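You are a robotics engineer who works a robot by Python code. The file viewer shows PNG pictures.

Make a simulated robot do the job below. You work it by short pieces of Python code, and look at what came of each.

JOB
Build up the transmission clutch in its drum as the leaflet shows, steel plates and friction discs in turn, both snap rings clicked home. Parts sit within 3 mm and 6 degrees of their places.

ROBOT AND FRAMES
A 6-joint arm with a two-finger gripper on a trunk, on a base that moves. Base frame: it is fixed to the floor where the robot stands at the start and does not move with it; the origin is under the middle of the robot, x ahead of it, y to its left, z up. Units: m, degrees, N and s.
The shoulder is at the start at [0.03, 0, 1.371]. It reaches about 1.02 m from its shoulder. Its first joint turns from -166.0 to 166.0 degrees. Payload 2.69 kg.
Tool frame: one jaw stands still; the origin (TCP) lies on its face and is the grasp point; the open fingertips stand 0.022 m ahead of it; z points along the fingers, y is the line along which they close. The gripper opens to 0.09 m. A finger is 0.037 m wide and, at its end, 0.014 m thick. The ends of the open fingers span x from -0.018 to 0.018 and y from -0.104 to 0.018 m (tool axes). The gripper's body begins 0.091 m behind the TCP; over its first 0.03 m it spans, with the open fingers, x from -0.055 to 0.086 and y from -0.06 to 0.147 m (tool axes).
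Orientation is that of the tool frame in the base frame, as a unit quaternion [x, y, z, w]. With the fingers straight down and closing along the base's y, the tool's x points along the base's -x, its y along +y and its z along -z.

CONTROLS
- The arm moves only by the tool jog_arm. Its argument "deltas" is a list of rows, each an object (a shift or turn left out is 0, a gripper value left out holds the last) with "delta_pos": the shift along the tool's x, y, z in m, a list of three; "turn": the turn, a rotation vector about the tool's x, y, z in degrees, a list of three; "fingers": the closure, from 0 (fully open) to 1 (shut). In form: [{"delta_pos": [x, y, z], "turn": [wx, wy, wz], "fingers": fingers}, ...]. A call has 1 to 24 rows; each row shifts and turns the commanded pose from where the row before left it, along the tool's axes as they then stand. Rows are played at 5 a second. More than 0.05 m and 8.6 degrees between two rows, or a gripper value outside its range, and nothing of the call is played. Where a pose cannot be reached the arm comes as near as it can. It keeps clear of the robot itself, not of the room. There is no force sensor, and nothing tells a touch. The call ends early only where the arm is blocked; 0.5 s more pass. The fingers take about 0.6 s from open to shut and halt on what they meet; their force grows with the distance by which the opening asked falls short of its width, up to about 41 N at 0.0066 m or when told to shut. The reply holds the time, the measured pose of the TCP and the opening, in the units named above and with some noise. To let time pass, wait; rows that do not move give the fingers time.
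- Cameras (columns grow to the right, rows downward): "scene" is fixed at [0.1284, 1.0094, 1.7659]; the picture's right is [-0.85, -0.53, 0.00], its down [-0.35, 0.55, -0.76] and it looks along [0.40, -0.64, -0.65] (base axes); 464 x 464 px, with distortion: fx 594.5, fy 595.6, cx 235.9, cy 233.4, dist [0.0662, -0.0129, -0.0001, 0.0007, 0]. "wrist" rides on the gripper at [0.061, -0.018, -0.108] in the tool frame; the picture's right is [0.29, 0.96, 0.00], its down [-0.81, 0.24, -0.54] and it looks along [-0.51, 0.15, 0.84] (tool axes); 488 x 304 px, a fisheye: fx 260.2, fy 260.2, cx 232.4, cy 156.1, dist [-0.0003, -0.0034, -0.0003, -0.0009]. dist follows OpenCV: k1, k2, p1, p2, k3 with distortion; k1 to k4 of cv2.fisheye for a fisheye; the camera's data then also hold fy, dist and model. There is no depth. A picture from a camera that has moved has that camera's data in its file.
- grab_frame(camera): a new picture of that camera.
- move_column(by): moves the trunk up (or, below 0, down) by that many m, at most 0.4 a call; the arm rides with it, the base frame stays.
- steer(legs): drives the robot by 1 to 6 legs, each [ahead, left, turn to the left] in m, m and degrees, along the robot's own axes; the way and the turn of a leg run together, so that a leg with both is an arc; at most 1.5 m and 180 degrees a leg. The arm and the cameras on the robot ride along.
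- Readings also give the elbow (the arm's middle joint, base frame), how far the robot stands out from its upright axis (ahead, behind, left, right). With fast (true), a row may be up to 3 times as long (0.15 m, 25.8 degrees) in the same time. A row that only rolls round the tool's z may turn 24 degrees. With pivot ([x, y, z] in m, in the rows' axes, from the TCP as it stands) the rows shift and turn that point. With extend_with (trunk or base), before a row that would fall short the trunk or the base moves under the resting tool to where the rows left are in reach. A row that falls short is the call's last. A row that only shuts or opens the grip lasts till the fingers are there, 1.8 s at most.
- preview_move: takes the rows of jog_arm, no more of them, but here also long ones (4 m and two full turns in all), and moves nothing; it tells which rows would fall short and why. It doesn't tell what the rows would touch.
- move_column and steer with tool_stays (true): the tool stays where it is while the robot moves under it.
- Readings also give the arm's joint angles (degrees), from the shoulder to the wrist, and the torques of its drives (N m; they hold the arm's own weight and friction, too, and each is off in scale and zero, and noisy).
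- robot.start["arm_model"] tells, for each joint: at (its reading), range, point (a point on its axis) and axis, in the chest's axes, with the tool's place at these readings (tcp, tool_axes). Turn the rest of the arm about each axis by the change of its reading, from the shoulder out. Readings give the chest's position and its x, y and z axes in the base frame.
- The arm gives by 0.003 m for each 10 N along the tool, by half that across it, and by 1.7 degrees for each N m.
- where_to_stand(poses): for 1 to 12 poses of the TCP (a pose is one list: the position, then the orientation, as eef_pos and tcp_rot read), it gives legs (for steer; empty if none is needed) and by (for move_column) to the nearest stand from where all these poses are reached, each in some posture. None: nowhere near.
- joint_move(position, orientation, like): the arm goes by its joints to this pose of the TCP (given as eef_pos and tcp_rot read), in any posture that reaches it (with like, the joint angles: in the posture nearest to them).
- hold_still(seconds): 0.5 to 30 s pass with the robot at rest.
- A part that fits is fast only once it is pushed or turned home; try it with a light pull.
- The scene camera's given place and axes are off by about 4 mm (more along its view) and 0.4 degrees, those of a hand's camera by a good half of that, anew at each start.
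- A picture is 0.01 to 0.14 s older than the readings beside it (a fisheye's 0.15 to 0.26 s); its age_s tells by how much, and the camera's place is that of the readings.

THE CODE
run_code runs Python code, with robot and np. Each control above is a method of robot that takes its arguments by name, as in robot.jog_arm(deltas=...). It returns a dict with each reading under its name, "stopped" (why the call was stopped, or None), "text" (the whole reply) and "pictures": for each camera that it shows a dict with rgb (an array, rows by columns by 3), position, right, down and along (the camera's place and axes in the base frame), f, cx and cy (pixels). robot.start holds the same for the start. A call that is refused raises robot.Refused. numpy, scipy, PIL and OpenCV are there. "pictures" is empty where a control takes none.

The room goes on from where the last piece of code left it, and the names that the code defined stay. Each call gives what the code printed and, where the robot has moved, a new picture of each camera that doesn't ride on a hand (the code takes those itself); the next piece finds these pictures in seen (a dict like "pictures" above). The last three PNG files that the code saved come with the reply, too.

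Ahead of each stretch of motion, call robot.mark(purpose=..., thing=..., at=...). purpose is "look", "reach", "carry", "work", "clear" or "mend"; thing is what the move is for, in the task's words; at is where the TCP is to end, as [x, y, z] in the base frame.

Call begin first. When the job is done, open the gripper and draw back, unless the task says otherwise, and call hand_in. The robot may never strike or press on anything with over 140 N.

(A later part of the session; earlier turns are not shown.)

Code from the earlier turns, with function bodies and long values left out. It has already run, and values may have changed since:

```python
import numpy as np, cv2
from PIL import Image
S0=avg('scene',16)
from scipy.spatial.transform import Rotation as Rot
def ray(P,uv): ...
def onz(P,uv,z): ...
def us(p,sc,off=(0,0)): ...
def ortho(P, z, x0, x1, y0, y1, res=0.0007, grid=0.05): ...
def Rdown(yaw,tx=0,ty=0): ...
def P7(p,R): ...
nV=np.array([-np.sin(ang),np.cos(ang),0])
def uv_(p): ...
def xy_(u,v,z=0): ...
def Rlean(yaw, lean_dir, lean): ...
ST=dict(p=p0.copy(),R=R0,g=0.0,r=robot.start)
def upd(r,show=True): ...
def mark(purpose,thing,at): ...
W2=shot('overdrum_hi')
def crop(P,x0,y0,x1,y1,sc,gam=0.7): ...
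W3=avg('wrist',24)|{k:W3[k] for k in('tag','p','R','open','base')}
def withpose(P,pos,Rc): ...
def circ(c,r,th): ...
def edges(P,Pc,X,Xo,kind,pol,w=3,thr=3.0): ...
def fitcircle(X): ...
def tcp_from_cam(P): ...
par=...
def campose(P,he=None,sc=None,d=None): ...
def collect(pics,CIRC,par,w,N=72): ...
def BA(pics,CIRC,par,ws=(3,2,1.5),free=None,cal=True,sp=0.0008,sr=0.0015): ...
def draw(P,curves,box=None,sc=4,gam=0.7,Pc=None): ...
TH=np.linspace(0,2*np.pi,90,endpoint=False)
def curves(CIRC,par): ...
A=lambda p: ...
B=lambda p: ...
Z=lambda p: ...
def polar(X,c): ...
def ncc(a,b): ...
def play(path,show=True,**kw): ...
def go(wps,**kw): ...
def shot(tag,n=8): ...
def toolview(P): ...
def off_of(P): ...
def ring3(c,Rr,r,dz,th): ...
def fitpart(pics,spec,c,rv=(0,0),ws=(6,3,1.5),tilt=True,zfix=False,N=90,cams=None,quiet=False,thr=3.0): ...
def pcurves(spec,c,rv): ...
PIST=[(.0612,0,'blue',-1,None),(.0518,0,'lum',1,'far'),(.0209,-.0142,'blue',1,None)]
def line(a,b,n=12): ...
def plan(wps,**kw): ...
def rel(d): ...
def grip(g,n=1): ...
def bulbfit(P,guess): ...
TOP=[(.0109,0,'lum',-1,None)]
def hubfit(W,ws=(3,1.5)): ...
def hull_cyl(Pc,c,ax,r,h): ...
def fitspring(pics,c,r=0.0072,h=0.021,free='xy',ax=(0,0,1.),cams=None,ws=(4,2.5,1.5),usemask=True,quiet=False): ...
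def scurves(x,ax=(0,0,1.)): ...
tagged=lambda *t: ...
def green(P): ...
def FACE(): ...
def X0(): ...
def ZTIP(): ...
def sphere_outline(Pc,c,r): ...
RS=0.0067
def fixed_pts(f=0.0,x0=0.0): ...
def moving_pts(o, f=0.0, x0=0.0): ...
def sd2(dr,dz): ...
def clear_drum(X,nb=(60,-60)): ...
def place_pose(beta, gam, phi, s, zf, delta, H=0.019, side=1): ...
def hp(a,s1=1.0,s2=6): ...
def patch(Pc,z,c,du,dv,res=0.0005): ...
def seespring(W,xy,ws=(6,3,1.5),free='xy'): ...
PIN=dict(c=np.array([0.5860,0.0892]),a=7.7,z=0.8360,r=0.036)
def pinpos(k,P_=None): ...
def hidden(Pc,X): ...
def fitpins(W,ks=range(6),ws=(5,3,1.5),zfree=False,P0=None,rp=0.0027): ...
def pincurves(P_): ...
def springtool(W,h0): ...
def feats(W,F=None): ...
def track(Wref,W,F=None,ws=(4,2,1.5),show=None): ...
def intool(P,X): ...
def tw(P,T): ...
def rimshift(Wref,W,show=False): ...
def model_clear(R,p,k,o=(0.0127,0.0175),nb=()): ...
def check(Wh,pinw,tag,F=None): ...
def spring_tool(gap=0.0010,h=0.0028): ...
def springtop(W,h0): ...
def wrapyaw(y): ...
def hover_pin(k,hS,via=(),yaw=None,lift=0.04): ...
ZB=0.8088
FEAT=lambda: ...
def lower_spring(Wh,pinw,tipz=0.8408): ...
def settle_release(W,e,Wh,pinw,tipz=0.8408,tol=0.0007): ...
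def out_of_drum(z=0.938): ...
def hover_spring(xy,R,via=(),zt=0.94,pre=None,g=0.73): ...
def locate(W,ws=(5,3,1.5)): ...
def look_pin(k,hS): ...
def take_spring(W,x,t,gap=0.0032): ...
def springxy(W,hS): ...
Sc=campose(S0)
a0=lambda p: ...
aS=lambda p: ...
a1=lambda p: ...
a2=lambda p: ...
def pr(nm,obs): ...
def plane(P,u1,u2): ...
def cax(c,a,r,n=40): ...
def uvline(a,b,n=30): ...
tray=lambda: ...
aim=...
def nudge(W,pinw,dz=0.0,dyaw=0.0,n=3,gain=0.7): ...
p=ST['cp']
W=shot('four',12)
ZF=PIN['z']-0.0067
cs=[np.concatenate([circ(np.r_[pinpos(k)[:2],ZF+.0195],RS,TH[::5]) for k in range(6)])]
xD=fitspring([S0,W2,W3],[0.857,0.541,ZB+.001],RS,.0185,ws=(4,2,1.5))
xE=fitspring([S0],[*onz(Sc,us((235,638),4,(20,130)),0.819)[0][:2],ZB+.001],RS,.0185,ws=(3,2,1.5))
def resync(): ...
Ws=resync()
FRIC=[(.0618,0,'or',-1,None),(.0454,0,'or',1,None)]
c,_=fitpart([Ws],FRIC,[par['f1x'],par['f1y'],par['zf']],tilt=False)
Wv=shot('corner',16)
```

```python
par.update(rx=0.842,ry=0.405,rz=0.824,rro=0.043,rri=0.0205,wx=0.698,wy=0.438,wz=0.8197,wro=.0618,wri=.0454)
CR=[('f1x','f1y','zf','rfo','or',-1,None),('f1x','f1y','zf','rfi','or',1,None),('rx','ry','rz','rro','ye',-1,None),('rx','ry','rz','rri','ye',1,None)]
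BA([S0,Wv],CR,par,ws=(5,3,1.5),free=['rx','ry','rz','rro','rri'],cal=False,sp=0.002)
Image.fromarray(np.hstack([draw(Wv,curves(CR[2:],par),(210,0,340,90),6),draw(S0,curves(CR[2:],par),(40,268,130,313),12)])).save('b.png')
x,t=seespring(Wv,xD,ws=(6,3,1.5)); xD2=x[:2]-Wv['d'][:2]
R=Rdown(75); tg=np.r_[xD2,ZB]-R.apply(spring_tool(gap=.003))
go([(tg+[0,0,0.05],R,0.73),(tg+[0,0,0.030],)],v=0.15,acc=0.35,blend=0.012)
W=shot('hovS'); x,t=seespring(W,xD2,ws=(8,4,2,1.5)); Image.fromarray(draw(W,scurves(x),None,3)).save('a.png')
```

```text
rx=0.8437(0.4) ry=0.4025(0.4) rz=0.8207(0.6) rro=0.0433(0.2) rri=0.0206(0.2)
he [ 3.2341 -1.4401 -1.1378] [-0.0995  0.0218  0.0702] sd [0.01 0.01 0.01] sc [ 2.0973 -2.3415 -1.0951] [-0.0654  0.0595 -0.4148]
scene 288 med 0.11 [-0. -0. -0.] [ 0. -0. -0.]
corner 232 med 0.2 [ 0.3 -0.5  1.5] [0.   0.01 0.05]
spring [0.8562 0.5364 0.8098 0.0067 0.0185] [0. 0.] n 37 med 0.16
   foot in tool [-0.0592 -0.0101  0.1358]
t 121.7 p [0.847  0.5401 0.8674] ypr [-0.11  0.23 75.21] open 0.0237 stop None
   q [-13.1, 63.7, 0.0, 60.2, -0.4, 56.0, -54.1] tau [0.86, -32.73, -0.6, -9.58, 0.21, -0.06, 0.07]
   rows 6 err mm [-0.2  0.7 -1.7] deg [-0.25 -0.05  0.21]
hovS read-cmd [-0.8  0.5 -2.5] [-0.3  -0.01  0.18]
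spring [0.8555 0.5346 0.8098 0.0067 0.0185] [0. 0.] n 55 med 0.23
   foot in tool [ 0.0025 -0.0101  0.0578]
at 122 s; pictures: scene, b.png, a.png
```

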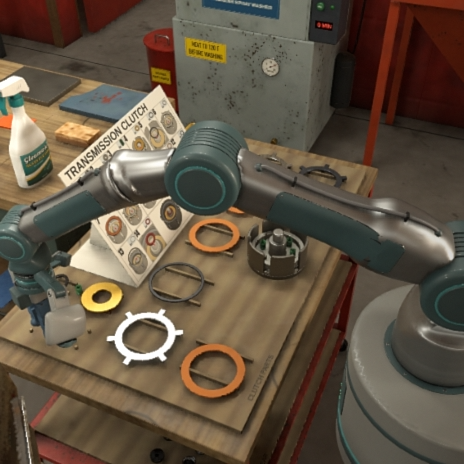

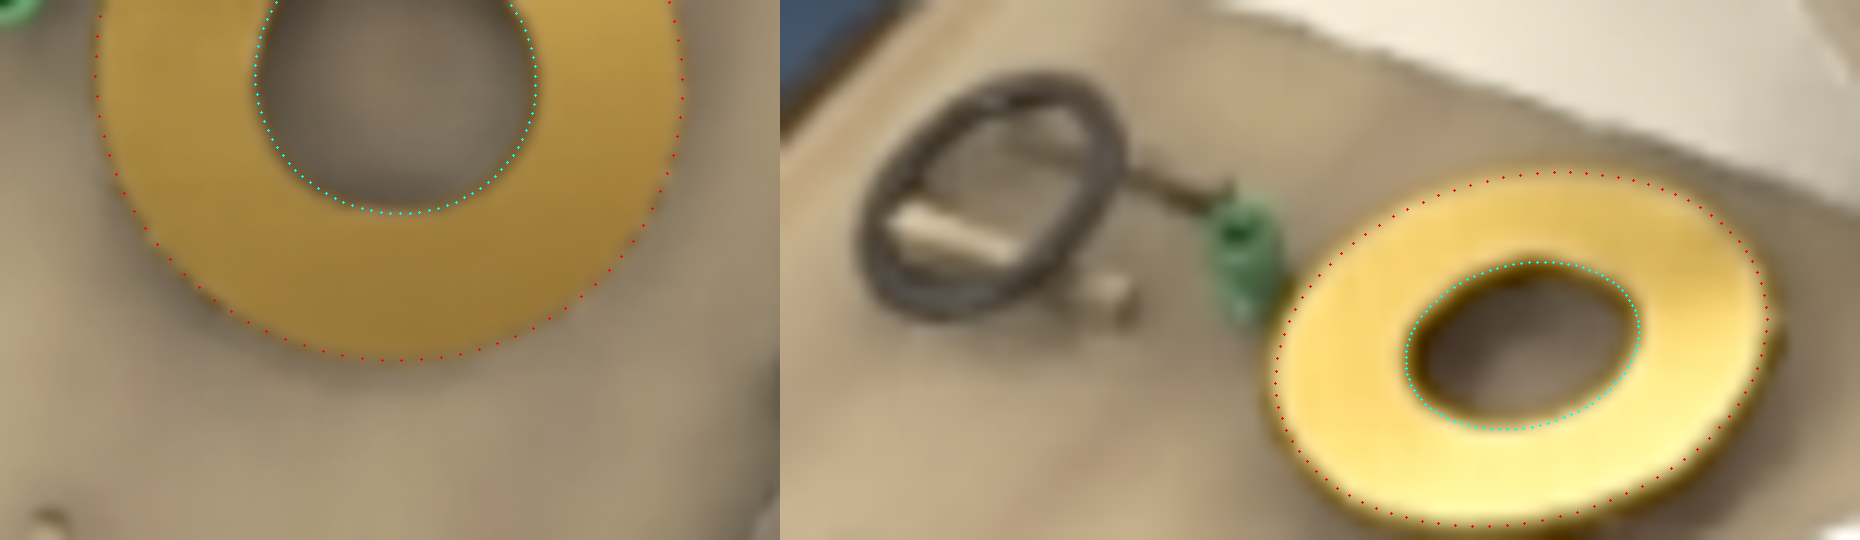

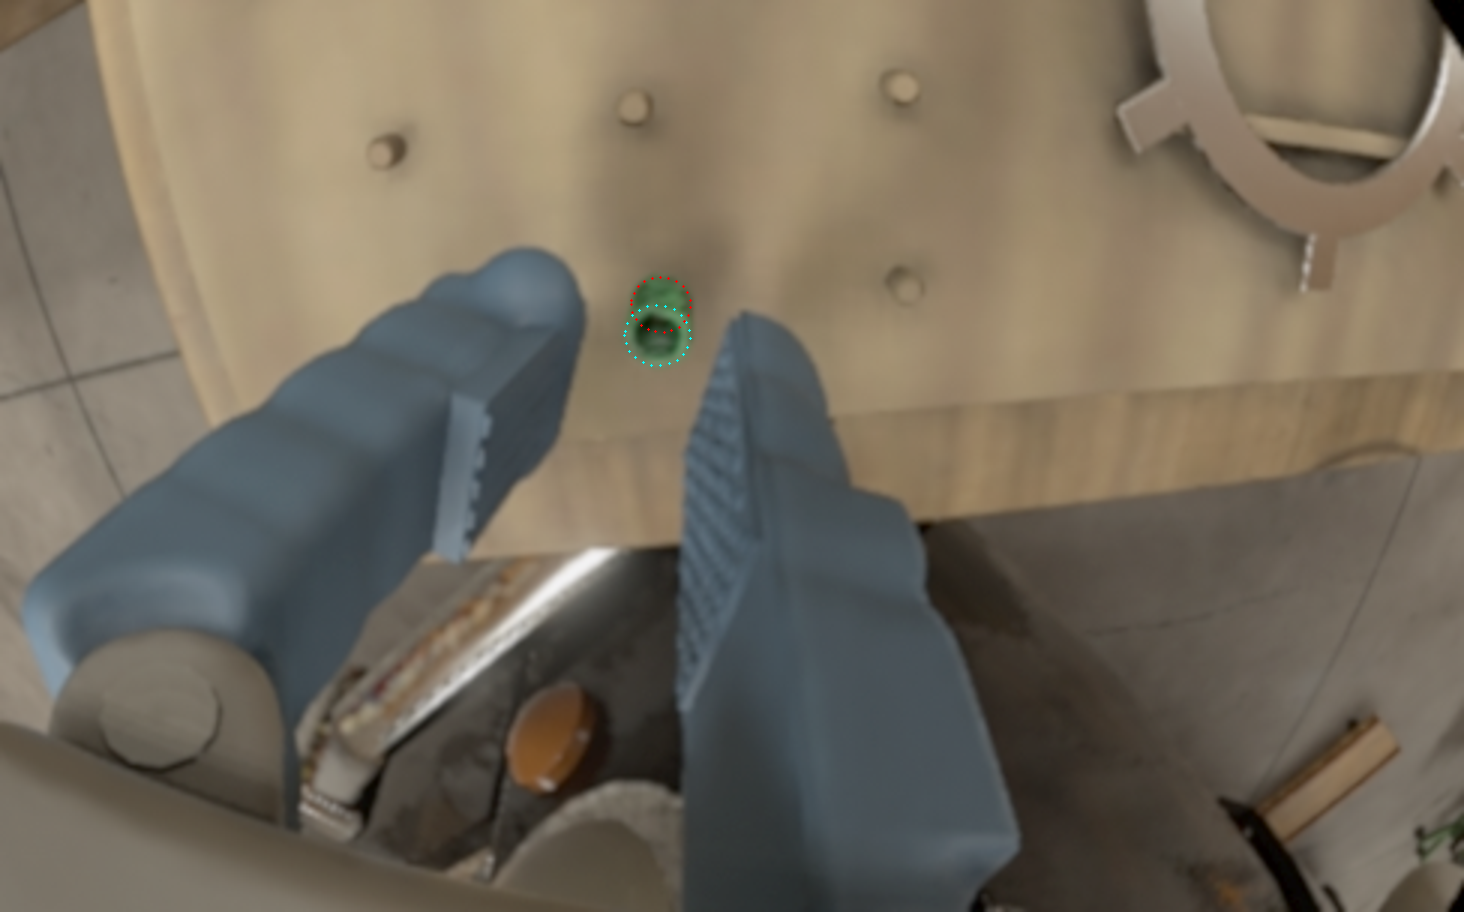

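```python
hS=take_spring(W,x,t); print(hS)
if hS is not None: Wh,pinw,aim=hover_pin(2,hS)
```

```text
t 123.1 p [0.8477 0.5393 0.8392] ypr [ 0.05  0.25 75.21] open 0.0237 stop None
   q [-13.0, 66.2, 0.0, 59.5, -0.3, 54.2, -54.3] tau [0.3, -32.38, -0.33, -9.23, 0.06, 0.08, 0.04]
   rows 5 err mm [ 0.2  2.3 -2.3] deg [-0.23  0.11  0.21]
atS read-cmd [-0.2  1.7 -1.7] [-0.28  0.12  0.22]
spring [0.8555 0.5359 0.8098 0.0067 0.0185] [0. 0.] n 67 med 0.31
   foot in tool [ 0.0004 -0.0088  0.031 ]
t 125.0 p [0.8485 0.5376 0.8409] ypr [-0.34  0.12 75.14] open 0.0128 stop None
   q [-12.8, 66.2, 0.0, 59.5, -0.3, 53.9, -54.5] tau [0.46, -32.27, -0.11, -9.85, 0.22, 0.15, -0.04]
   rows 6 err mm [-1.4  1.2  0.1] deg [-0.2  -0.3   0.14]
gripS read-cmd [-0.9  1.6 -0.3] [-0.2  -0.27  0.19]
spring [0.8563 0.5353 0.8098 0.0067 0.0185] [-2.6 -5. ] n 55 med 0.29
   foot in tool [ 0.0006 -0.0076  0.0317]
[ 0.0006 -0.0076  0.0317]
t 131.0 p [0.5689 0.1233 0.9133] ypr [  0.11  -0.2  -55.13] open 0.0128 stop None
   q [30.4, 29.1, 0.0, 126.2, 0.2, 24.4, 32.2] tau [0.39, -20.03, 0.18, -5.82, 0.2, -0.01, 0.01]
   rows 24 err mm [-0.9  3.4  1.6] deg [-0.11 -0.2   0.17]
hovPin read-cmd [-0.7  2.6  1.5] [-0.07 -0.19  0.14]
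locate d [-0.7 -1.8 -1.2] n [29, 59, 62] med 0.19
pins [0.585  0.0867 7.7005 0.8354] rp 0.0029 used [2] n 24 med 0.13
fit [0.5631 0.1172 0.8993] tilt deg [-0.  0.] n 44 med 0.35 inl 34
pin [0.563  0.1152 0.8354] vs [0.5632 0.1161 0.8354] in tool [-0.0012 -0.0078  0.0766] spring [ 0.0003 -0.0072  0.0317]
at 131 s; pictures: scene, a.png, b.png
```

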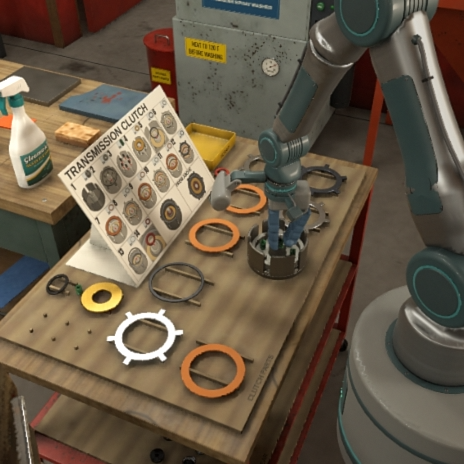

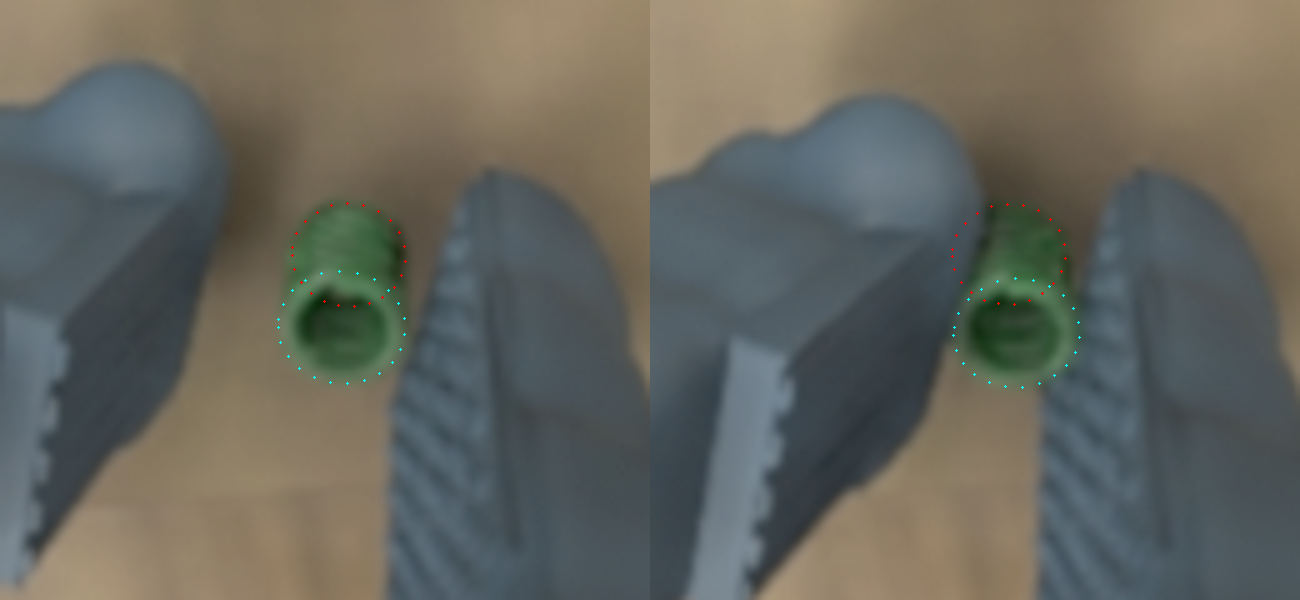

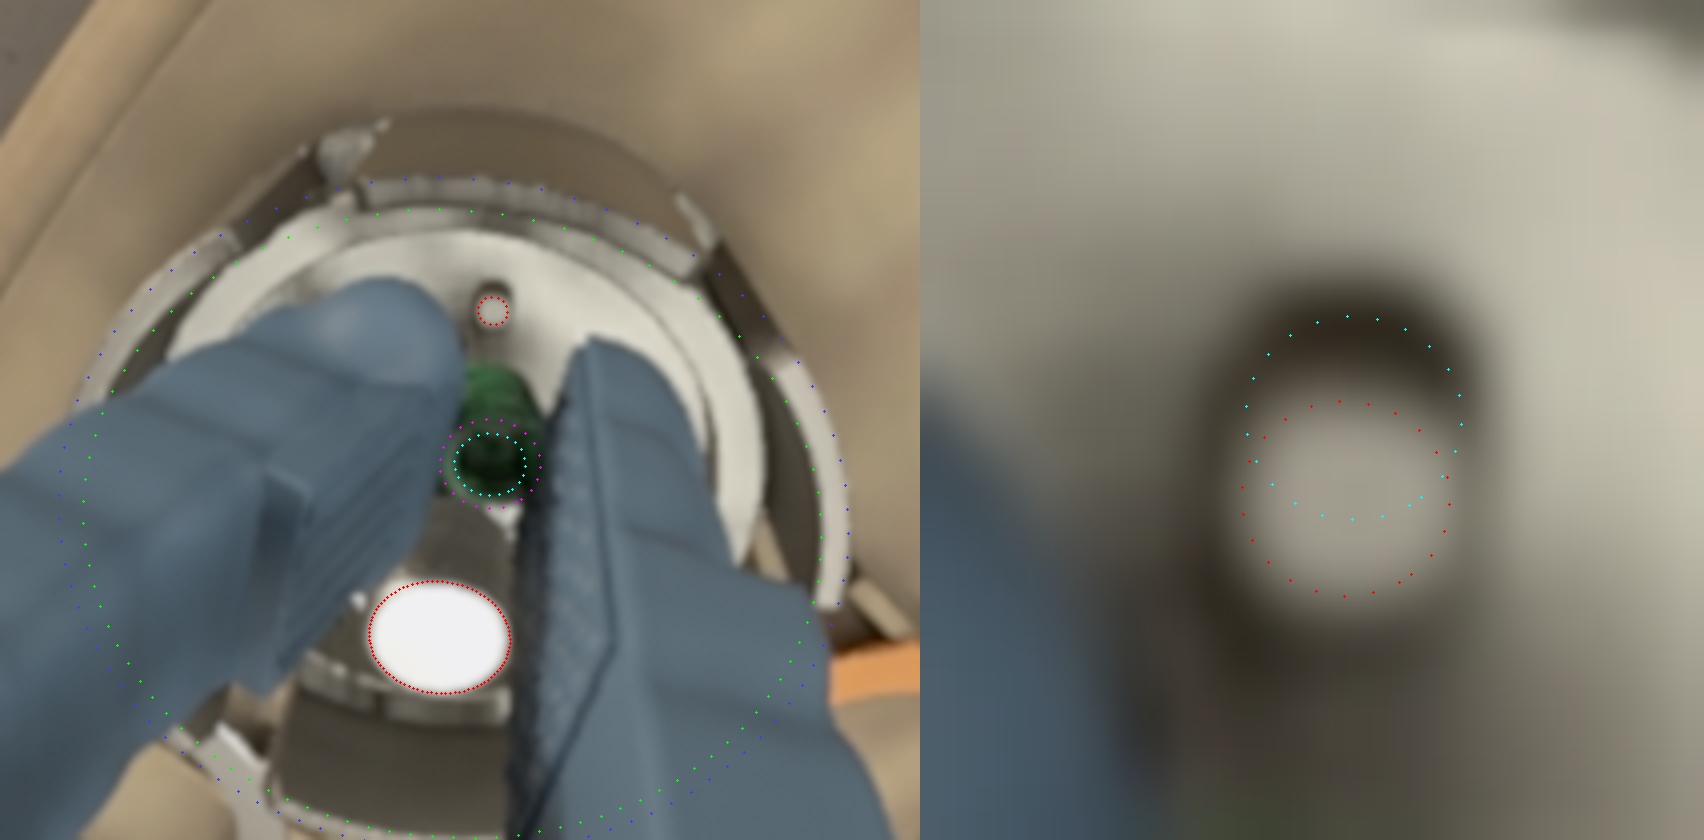

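```python
s2=springxy(Wh,hS); print(s2,aim); aim[0]=(aim[0]+s2[0])/2; aim[1]=-0.0068
W,e=lower_spring(Wh,pinw,0.8445)
W=settle_release(W,e,Wh,pinw,tipz=0.8422,tol=0.0007)
```

```text
spring [0.5627 0.1173 0.8813 0.0067 0.0185] [0. 0.] n 47 med 0.49
[ 0.0006 -0.0067  0.0317] [ 0.0003 -0.0072  0.0317]
t 132.7 p [0.5692 0.1198 0.8714] ypr [  0.1    0.05 -55.18] open 0.0128 stop None
   q [30.8, 34.8, 0.0, 125.8, 0.5, 19.1, 31.5] tau [0.92, -21.65, -0.14, -5.23, -0.17, -0.25, 0.06]
   rows 7 err mm [-0.8  1.8 -0.2] deg [ 0.1  -0.05  0.12]
atPin read-cmd [-1.   0.8 -0.4] [ 0.11 -0.12  0.21]
track d [0.2 0.8 1. ] [-0.05 -0.02 -0.  ] sd [0.1 0.1 0.1] n [64, 29, 18, 88, 45] med 0.31
pin-foot [-0.51 -0.83 -5.07] tool [-0.39 -0.91  5.07] tip z 0.8447
t 133.6 p [0.5684 0.1197 0.87  ] ypr [  0.26   0.   -55.18] open 0.0128 stop None
   q [30.9, 34.9, 0.0, 125.9, 0.4, 18.9, 31.5] tau [0.58, -21.41, -0.01, -5.23, -0.07, -0.57, 0.08]
   rows 4 err mm [-1.3  2.3  0.1] deg [ 0.15 -0.21  0.12]
atPin read-cmd [-1.3  1.6 -0.5] [ 0.14 -0.21  0.19]
track d [-0.2  0.1  1.6] [-0.06 -0.03 -0.  ] sd [0.1 0.1 0.1] n [66, 16, 19, 87, 45] med 0.32
pin-foot [ 0.51 -0.42 -3.83] tool [-0.64  0.16  3.83] tip z 0.8435
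t 134.3 p [0.5689 0.1195 0.87  ] ypr [  0.15  -0.05 -54.92] open 0.0155 stop None
   q [30.8, 35.0, 0.0, 125.7, 0.4, 19.1, 31.5] tau [2.52, -20.71, 0.33, -5.08, -0.14, -0.42, 0.06]
   rows 3 err mm [-0.8  2.1  0.1] deg [ 0.05 -0.15  0.38]
rel read-cmd [ 0.5  1.5 -0.2] [ 0.02 -0.11  0.33]
track d [-1.3  0.5  0.2] [-0.05 -0.03 -0.  ] sd [0.1 0.1 0.1] n [66, 17, 18, 86, 45] med 0.3
at 134 s; pictures: scene, a.png
```

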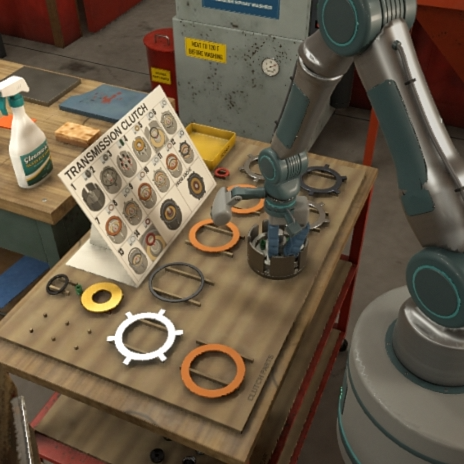

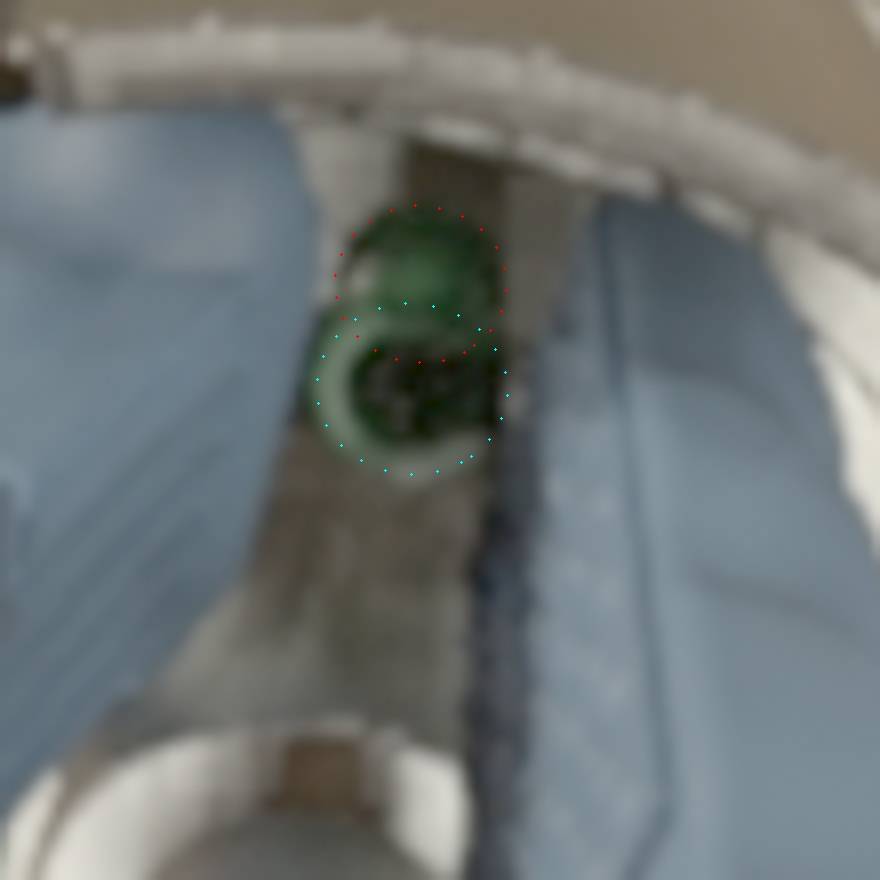

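```python
Lbl=pr('leaf bl',[(Sc,us((415,860),3)),(campose(tagged('prep2')[0]),us((478,858),3))])
r=ray(Sc,us((175,523),3))[0]; t_=(1.0698-Sc['position'][2])/r[2]; print('leaf tl',uv_(Sc['position']+t_*r),uv_(onz(Sc,us((415,860),3),0.8098)[0]))
R=Rdown(12); tg=np.r_[xE[:2],ZB]-R.apply(spring_tool(gap=.003)); mark('reach','spring',tg)
wp=out_of_drum()+[(xy_(0.70,0.2,0.945),Rdown(-20),0.55),(xy_(0.82,0.30,0.94),R),(tg+0.008*nV+[0,0,0.075],),(tg+0.004*nV+[0,0,0.055],)]
go(wp,v=0.2,acc=0.35,blend=0.015,w=40)
W=shot('hovE',16); x,t=seespring(W,xE,ws=(8,4,2,1.5)); Image.fromarray(draw(W,scurves(x),None,3)).save('a.png')
Image.fromarray(ortho(campose(W),0.817,0.86,1.0,0.36,0.47,0.00015,0.01)).save('b.png')
```

```text
leaf bl [0.8004 0.333  0.8116] uv [0.8408 0.211 ] [np.float64(0.67), np.float64(0.81)]
leaf tl [0.996  0.2071] [0.843  0.2078]
t 139.0 p [0.8995 0.4263 0.8925] ypr [-0.11  0.01 12.06] open 0.0408 stop None
   q [-3.2, 64.9, 0.0, 53.3, -0.1, 61.5, -1.2] tau [1.0, -33.58, 0.42, -10.09, 0.19, -0.14, -0.06]
   rows 18 err mm [-0.1  1.9 -1.6] deg [-0.11 -0.01  0.06]
hovE read-cmd [-0.2  1.9 -1.8] [-0.04 -0.01  0.15]
spring [0.9006 0.4118 0.8098 0.0067 0.0185] [0. 0.] n 47 med 0.19
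   foot in tool [ 0.0019 -0.0144  0.0835]
at 139 s; pictures: scene, a.png, b.png
```

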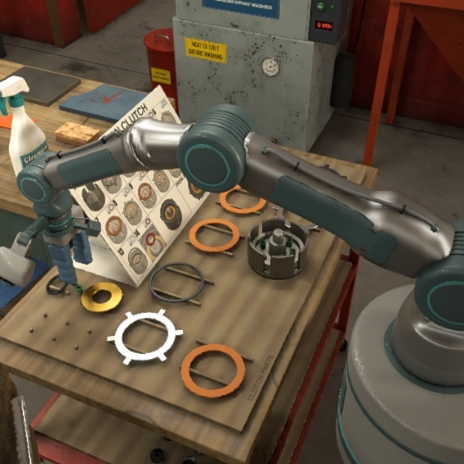

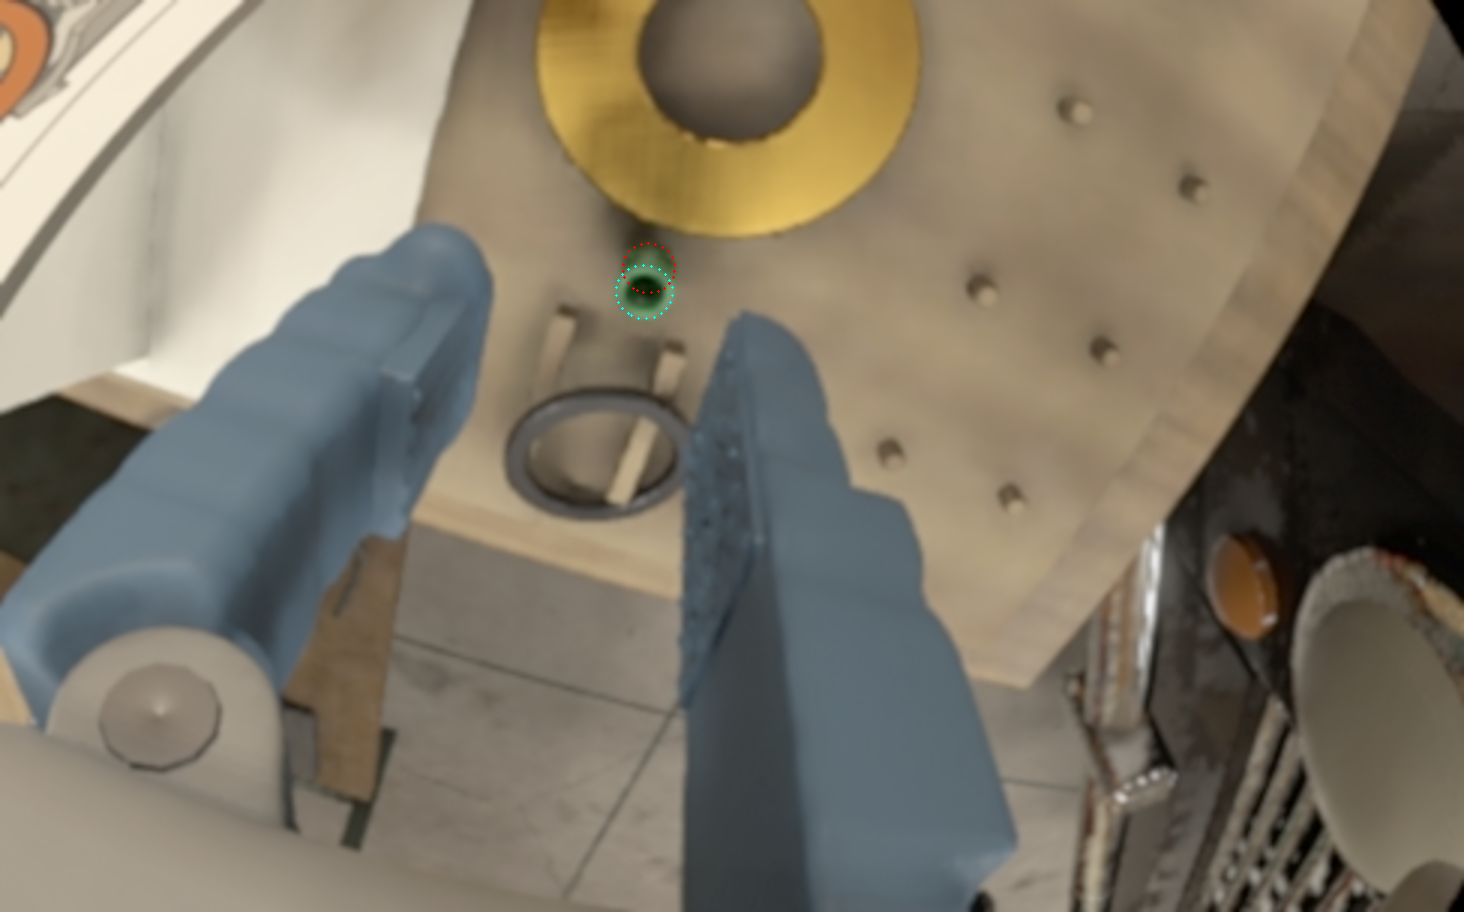

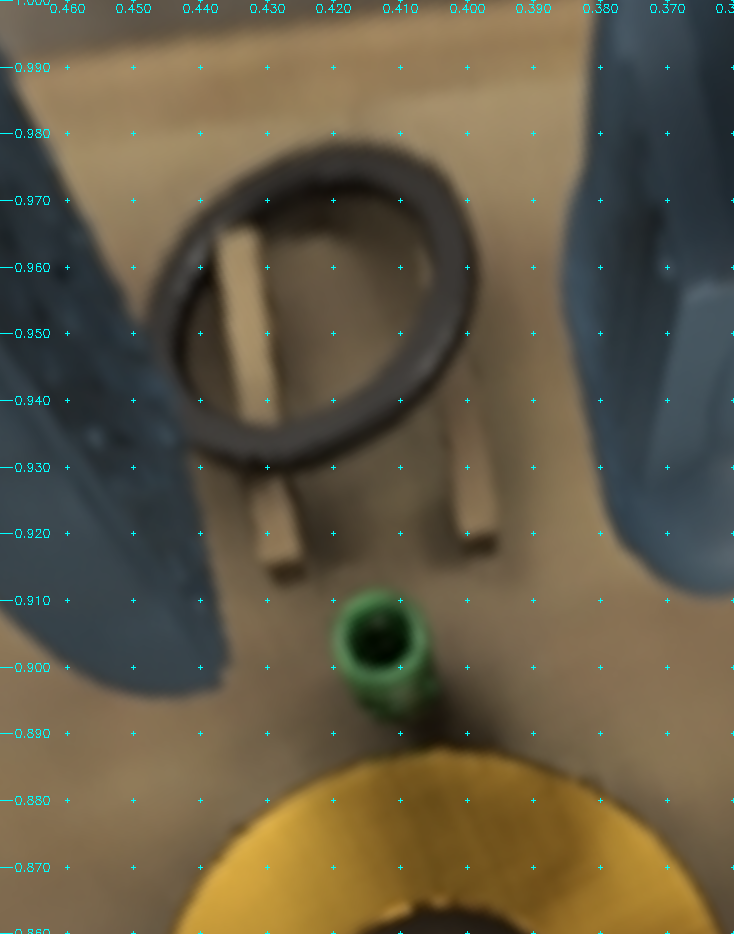

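```python
W=shot('hovE2'); W['d']=np.zeros(6)
x,t=seespring(W,x,ws=(4,2,1.5))
print(x,t,ST['cp'],ST['g'],hS,aim)
Image.fromarray(draw(W,scurves(x),None,3)).save('a.png')
print(FRIC,PIST,TOP)
```

```text
hovE2 read-cmd [-0.2  1.9 -1.8] [-0.04 -0.01  0.15]
spring [0.9005 0.4118 0.8098 0.0067 0.0185] [0. 0.] n 46 med 0.2
   foot in tool [ 0.002  -0.0144  0.0835]
[0.9005 0.4118 0.8098 0.0067 0.0185 0.     0.    ] [ 0.002  -0.0144  0.0835] [0.8996 0.4244 0.8941] 0.55 [ 0.0006 -0.0076  0.0317] [ 0.0004 -0.0068  0.0317]
[(0.0618, 0, 'or', -1, None), (0.0454, 0, 'or', 1, None)] [(0.0612, 0, 'blue', -1, None), (0.0518, 0, 'lum', 1, 'far'), (0.0209, -0.0142, 'blue', 1, None)] [(0.0109, 0, 'lum', -1, None)]
at 139 s; pictures: a.png
```

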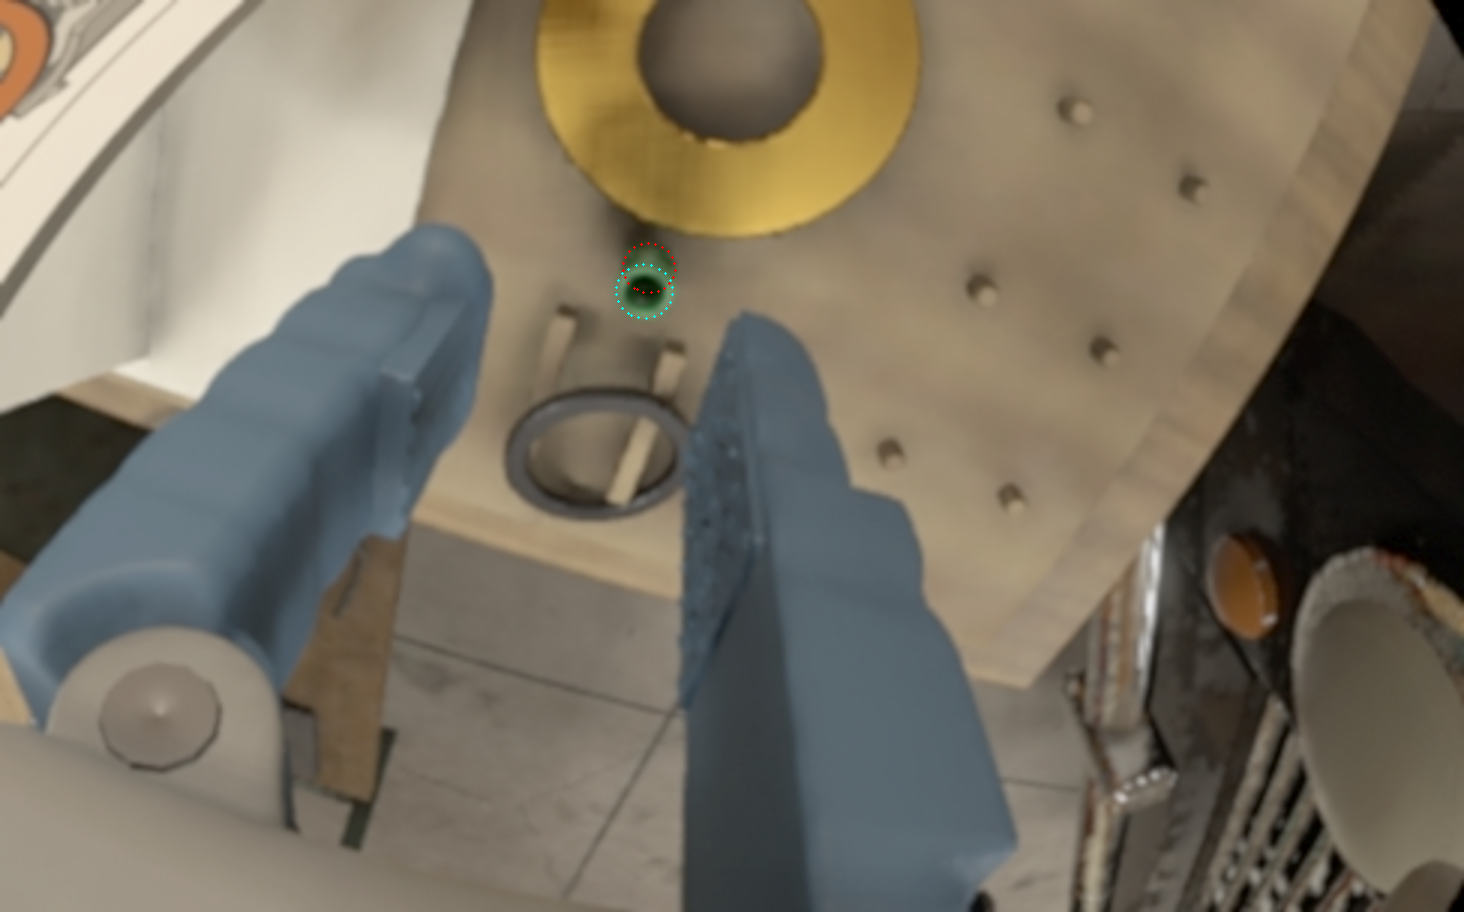

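```python
Pc=campose(W)
RET=[(0.0433,0,'ye',-1,None),(0.0206,0,'ye',1,None)]
cR_,rv_=fitpart([W],RET,[0.8437,0.4025,0.821],tilt=False,zfix=True)
im=ortho(Pc,0.817,0.86,1.0,0.36,0.48,0.00015,0.01)
Image.fromarray(im).save('a.png')
Image.fromarray(draw(W,pcurves(RET,cR_,rv_),(155,60,255,185),8,0.8)).save('b.png')
```

```text
fit [0.843  0.4028 0.821 ] tilt deg [-0. -0.] n 114 med 0.17 inl 112
at 139 s; pictures: a.png, b.png
```

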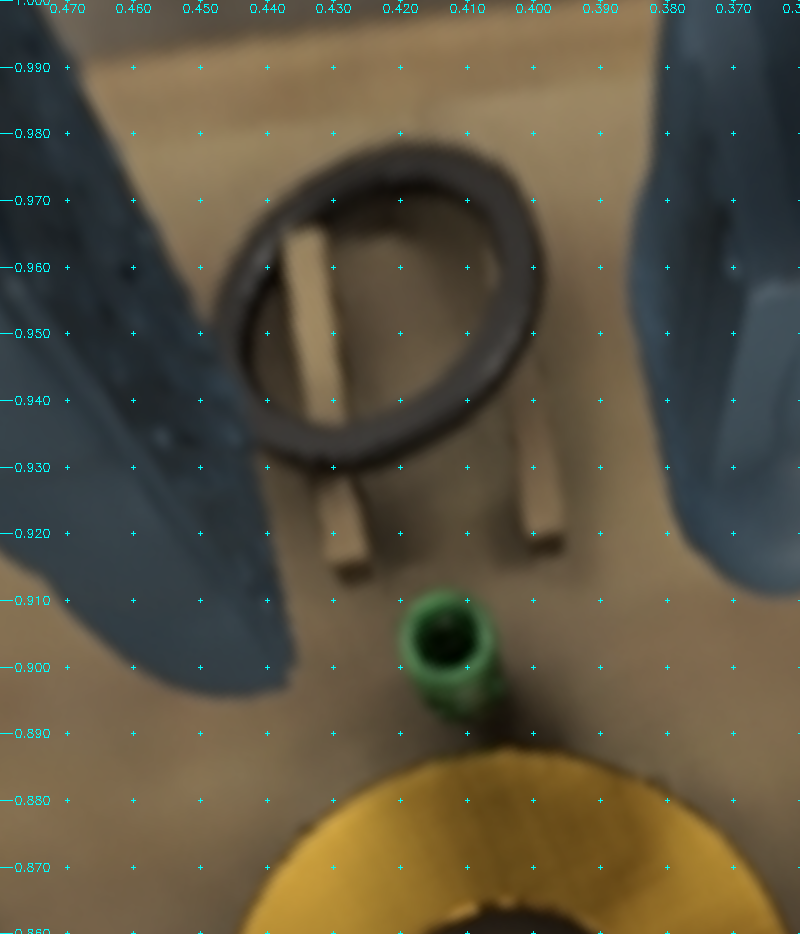

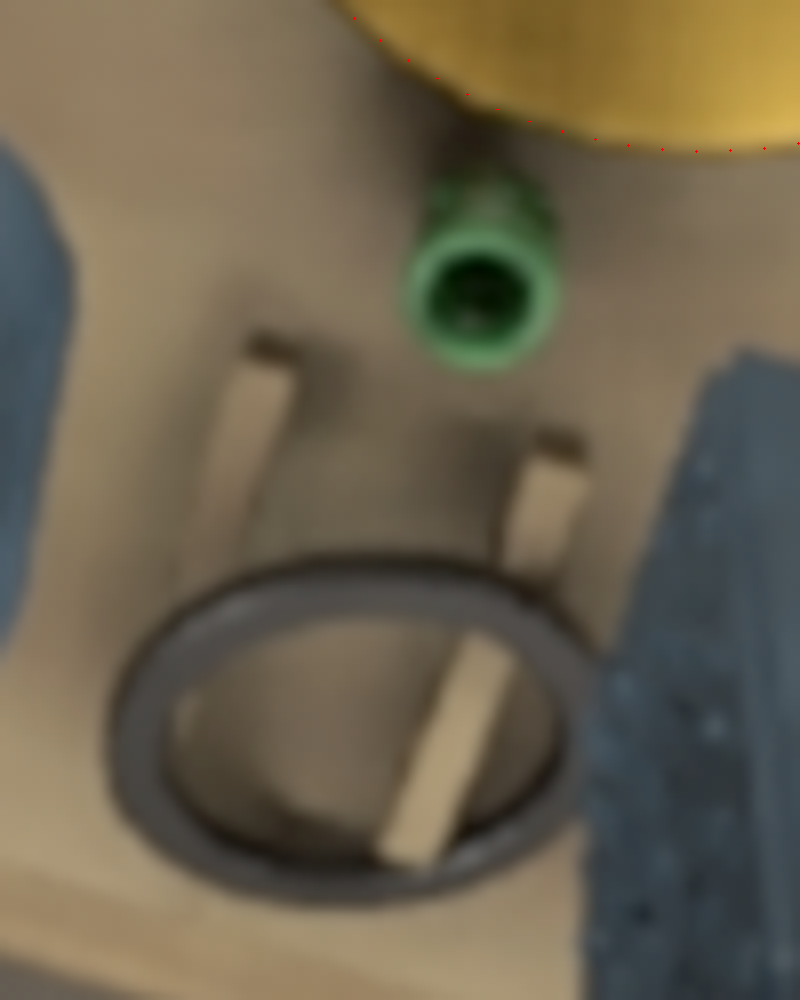

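```python
E=np.array([x[0],x[1],ZB])
def boxd(P,a,b,hw,z0,z1):
    a,b=np.array(a),np.array(b); L=np.linalg.norm(b-a); d=(b-a)/L; n=np.array([-d[1],d[0]]); q=P[:,:2]-(a+b)/2
    s=np.c_[abs(q@d)-L/2,abs(q@n)-hw,abs(P[:,2]-(z0+z1)/2)-(z1-z0)/2]
    return np.linalg.norm(np.maximum(s,0),axis=1)+np.minimum(s.max(1),0)
def cyld(P,c,r,z0,z1):
    s=np.c_[np.hypot(*(P[:,:2]-np.array(c[:2])).T)-r,abs(P[:,2]-(z0+z1)/2)-(z1-z0)/2]
    return np.linalg.norm(np.maximum(s,0),axis=1)+np.minimum(s.max(1),0)
for h in (0.0028,0.0045):
  for yaw in (12,20,28,36,44,52,60):
    R=Rdown(yaw); o=[]
    for gap,op in ((0.0032,0.0243),(0.0002,0.0134)):
        p=E-R.apply(spring_tool(gap=gap,h=h))
        for x0 in (0.0,0.0027):
            F=p+R.apply(fixed_pts(FACE(),x0)); M=p+R.apply(moving_pts(op,FACE(),x0)[0])
            o.append([min(cyld(P,cR_,0.0433,0.80,0.821).min(),9) for P in (F,M)]+[boxd(F,(0.915,0.4275),(0.965,0.4345),0.003,0.80,0.817).min(),boxd(M,(0.9185,0.3983),(0.968,0.405),0.003,0.80,0.817).min()])
    print(h,yaw,'Fret Mret Frail Mrail',(np.array(o)*1000).round(1).tolist())
print(ST['r']['joint angles'])
```

```text
0.0028 12 Fret Mret Frail Mrail [[0.1, 4.4, 1.6, 4.3], [-2.5, 2.6, 4.3, 4.9], [-0.3, 3.0, 1.6, 5.5], [-2.9, 1.9, 4.3, 6.0]]
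0.0028 20 Fret Mret Frail Mrail [[-1.5, 7.5, 3.3, 3.5], [-4.0, 5.5, 6.0, 4.2], [-1.5, 4.7, 2.7, 4.9], [-4.0, 3.1, 5.4, 5.7]]
0.0028 28 Fret Mret Frail Mrail [[-3.6, 10.4, 5.3, 3.1], [-5.8, 8.6, 7.9, 3.1], [-3.6, 6.7, 4.3, 4.9], [-5.7, 5.2, 6.8, 5.0]]
0.0028 36 Fret Mret Frail Mrail [[-5.6, 13.4, 7.5, 3.1], [-7.9, 11.9, 9.9, 3.1], [-4.9, 8.8, 6.1, 5.1], [-7.5, 7.3, 8.5, 5.2]]
0.0028 44 Fret Mret Frail Mrail [[-7.6, 16.5, 10.0, 3.1], [-7.9, 15.2, 12.1, 3.1], [-6.3, 11.2, 8.2, 5.4], [-7.9, 9.8, 10.3, 5.3]]
0.0028 52 Fret Mret Frail Mrail [[-7.9, 19.5, 12.6, 3.1], [-8.3, 18.4, 14.4, 3.1], [-7.0, 13.4, 10.4, 5.8], [-7.9, 12.4, 12.3, 5.7]]
0.0028 60 Fret Mret Frail Mrail [[-7.9, 22.2, 15.2, 3.1], [-8.2, 21.5, 16.7, 3.1], [-7.1, 15.7, 12.7, 5.7], [-7.9, 14.9, 14.3, 5.9]]
0.0045 12 Fret Mret Frail Mrail [[0.1, 5.4, 1.9, 5.8], [-2.3, 3.6, 4.5, 6.5], [-0.2, 4.3, 1.9, 7.0], [-2.8, 3.6, 4.5, 7.7]]
0.0045 20 Fret Mret Frail Mrail [[-1.5, 8.2, 3.6, 5.0], [-3.7, 6.4, 6.2, 5.5], [-1.5, 5.8, 3.0, 6.6], [-3.7, 4.6, 5.6, 7.2]]
0.0045 28 Fret Mret Frail Mrail [[-3.2, 11.2, 5.6, 4.8], [-5.8, 9.6, 8.0, 4.8], [-3.2, 7.8, 4.6, 6.6], [-5.7, 6.2, 7.0, 6.7]]
0.0045 36 Fret Mret Frail Mrail [[-5.6, 14.1, 7.7, 4.8], [-6.2, 12.6, 10.1, 4.8], [-4.9, 9.8, 6.4, 6.7], [-6.2, 8.4, 8.7, 6.8]]
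0.0045 44 Fret Mret Frail Mrail [[-6.2, 17.0, 10.1, 4.8], [-7.6, 15.7, 12.2, 4.8], [-6.2, 12.0, 8.4, 7.0], [-6.2, 10.7, 10.5, 6.9]]
0.0045 52 Fret Mret Frail Mrail [[-6.2, 20.0, 12.7, 4.8], [-8.2, 19.0, 14.5, 4.8], [-6.2, 14.3, 10.5, 7.3], [-6.2, 13.2, 12.4, 7.2]]
0.0045 60 Fret Mret Frail Mrail [[-6.6, 22.8, 15.3, 4.8], [-8.2, 22.1, 16.8, 4.8], [-6.2, 16.5, 12.8, 7.2], [-6.2, 15.7, 14.5, 7.4]]
[-3.2, 64.9, 0.0, 53.3, -0.1, 61.5, -1.2]
at 139 s; pictures: none, as the robot has not moved
```

```python
R=Rdown(9); dW=W['pe']-W['cp']
pE=E-R.apply(spring_tool(gap=0.0024)+[0.0006,0,0])
mark('reach','spring',pE)
go([(pE+[0,0,0.03],R,0.73),(pE+[0,0,0.0135],)],v=0.06,acc=0.2,blend=0.003,w=30)
W=shot('atE0'); W['d']=np.zeros(6); x,t=seespring(W,x,ws=(5,3,1.5))
cR_,rv_=fitpart([W],RET,cR_,tilt=False,zfix=True)
Image.fromarray(draw(W,scurves(x)+pcurves(RET,cR_,rv_),(130,30,330,210),5,0.7)).save('a.png')
Image.fromarray(ortho(campose(W),0.817,0.86,0.96,0.37,0.46,0.00012,0.01)).save('b.png')
print(intool(W,cR_))
```

```text
t 140.5 p [0.9011 0.4201 0.8528] ypr [-0.11  0.12  8.95] open 0.0235 stop None
   q [-2.8, 68.5, 0.0, 52.5, -0.1, 59.0, 1.6] tau [0.86, -33.19, -0.62, -9.84, 0.12, -0.02, -0.03]
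   rows 5 err mm [ 1.1 -0.2  0.2] deg [-0.12  0.11 -0.05]
atE0 read-cmd [ 0.9 -0.2 -0. ] [-0.12  0.11 -0.01]
spring [0.9021 0.4106 0.8098 0.0067 0.0185] [0. 0.] n 55 med 0.27
   foot in tool [ 0.0002 -0.0095  0.0438]
fit [0.8447 0.4019 0.821 ] tilt deg [ 0. -0.] n 118 med 0.25 inl 105
[ 0.0583 -0.0091  0.0317]
at 141 s; pictures: scene, a.png, b.png
```

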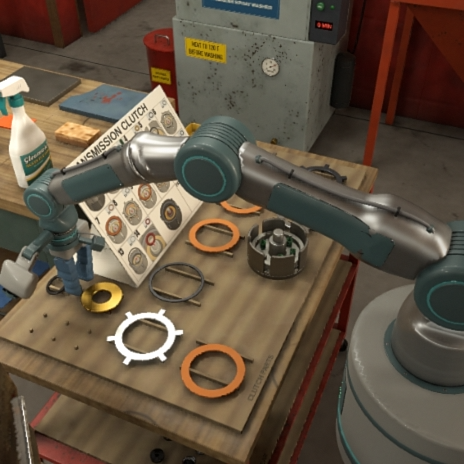

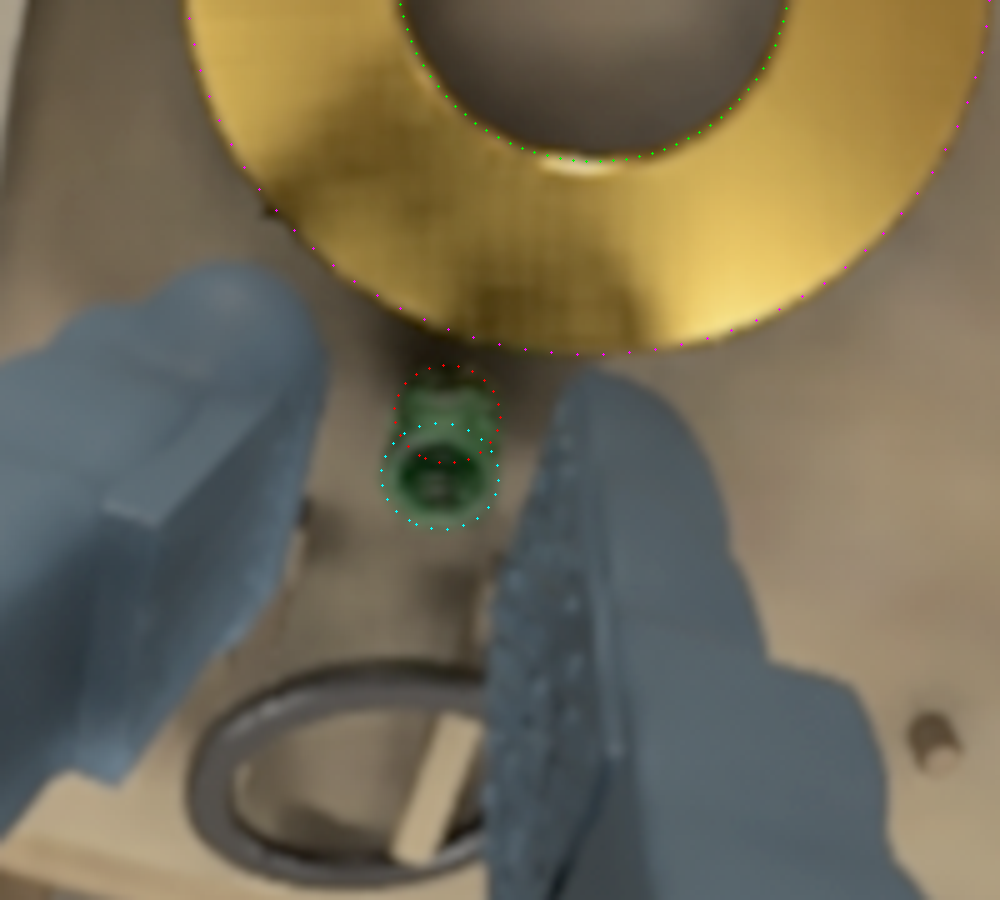

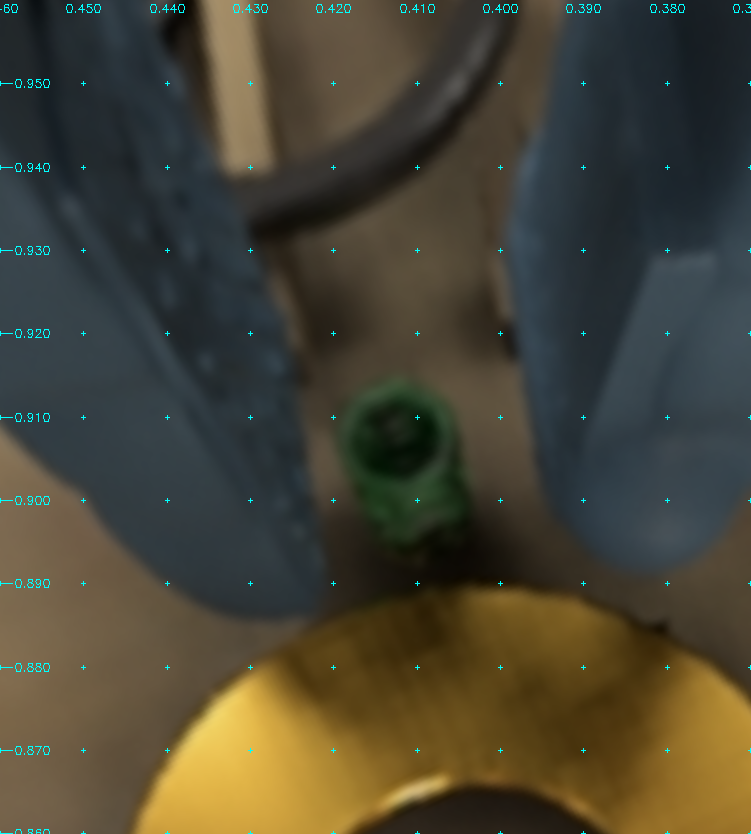

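```python
d=t-np.array([0.0015,-0.0080,0.0310])
go([(rel([d[0],d[1],0.003]),),(rel(d),)],v=0.03,acc=0.15,blend=0.001)
W=shot('atE1'); W['d']=np.zeros(6); x,t=seespring(W,x,ws=(5,3,1.5))
cR_,rv_=fitpart([W],RET,cR_,tilt=False,zfix=True); print(intool(W,cR_))
Image.fromarray(draw(W,scurves(x)+pcurves(RET,cR_,rv_),(130,30,330,210),5,0.7)).save('a.png')
```

```text
t 141.7 p [0.901  0.4202 0.8388] ypr [-0.1   0.24  8.95] open 0.0235 stop None
   q [-2.8, 69.8, 0.0, 51.8, -0.1, 58.4, 1.5] tau [0.36, -34.09, -0.15, -10.01, 0.03, -0.16, 0.09]
   rows 4 err mm [-0.6  1.2 -1. ] deg [-0.13  0.22 -0.05]
atE1 read-cmd [-0.2  0.9 -0.9] [-0.11  0.12 -0.02]
spring [0.901  0.4113 0.8098 0.0067 0.0185] [0. 0.] n 57 med 0.36
   foot in tool [ 0.0016 -0.0084  0.0301]
fit [0.8438 0.4026 0.821 ] tilt deg [ 0. -0.] n 110 med 0.18 inl 100
[ 0.0595 -0.0081  0.018 ]
at 142 s; pictures: scene, a.png
```

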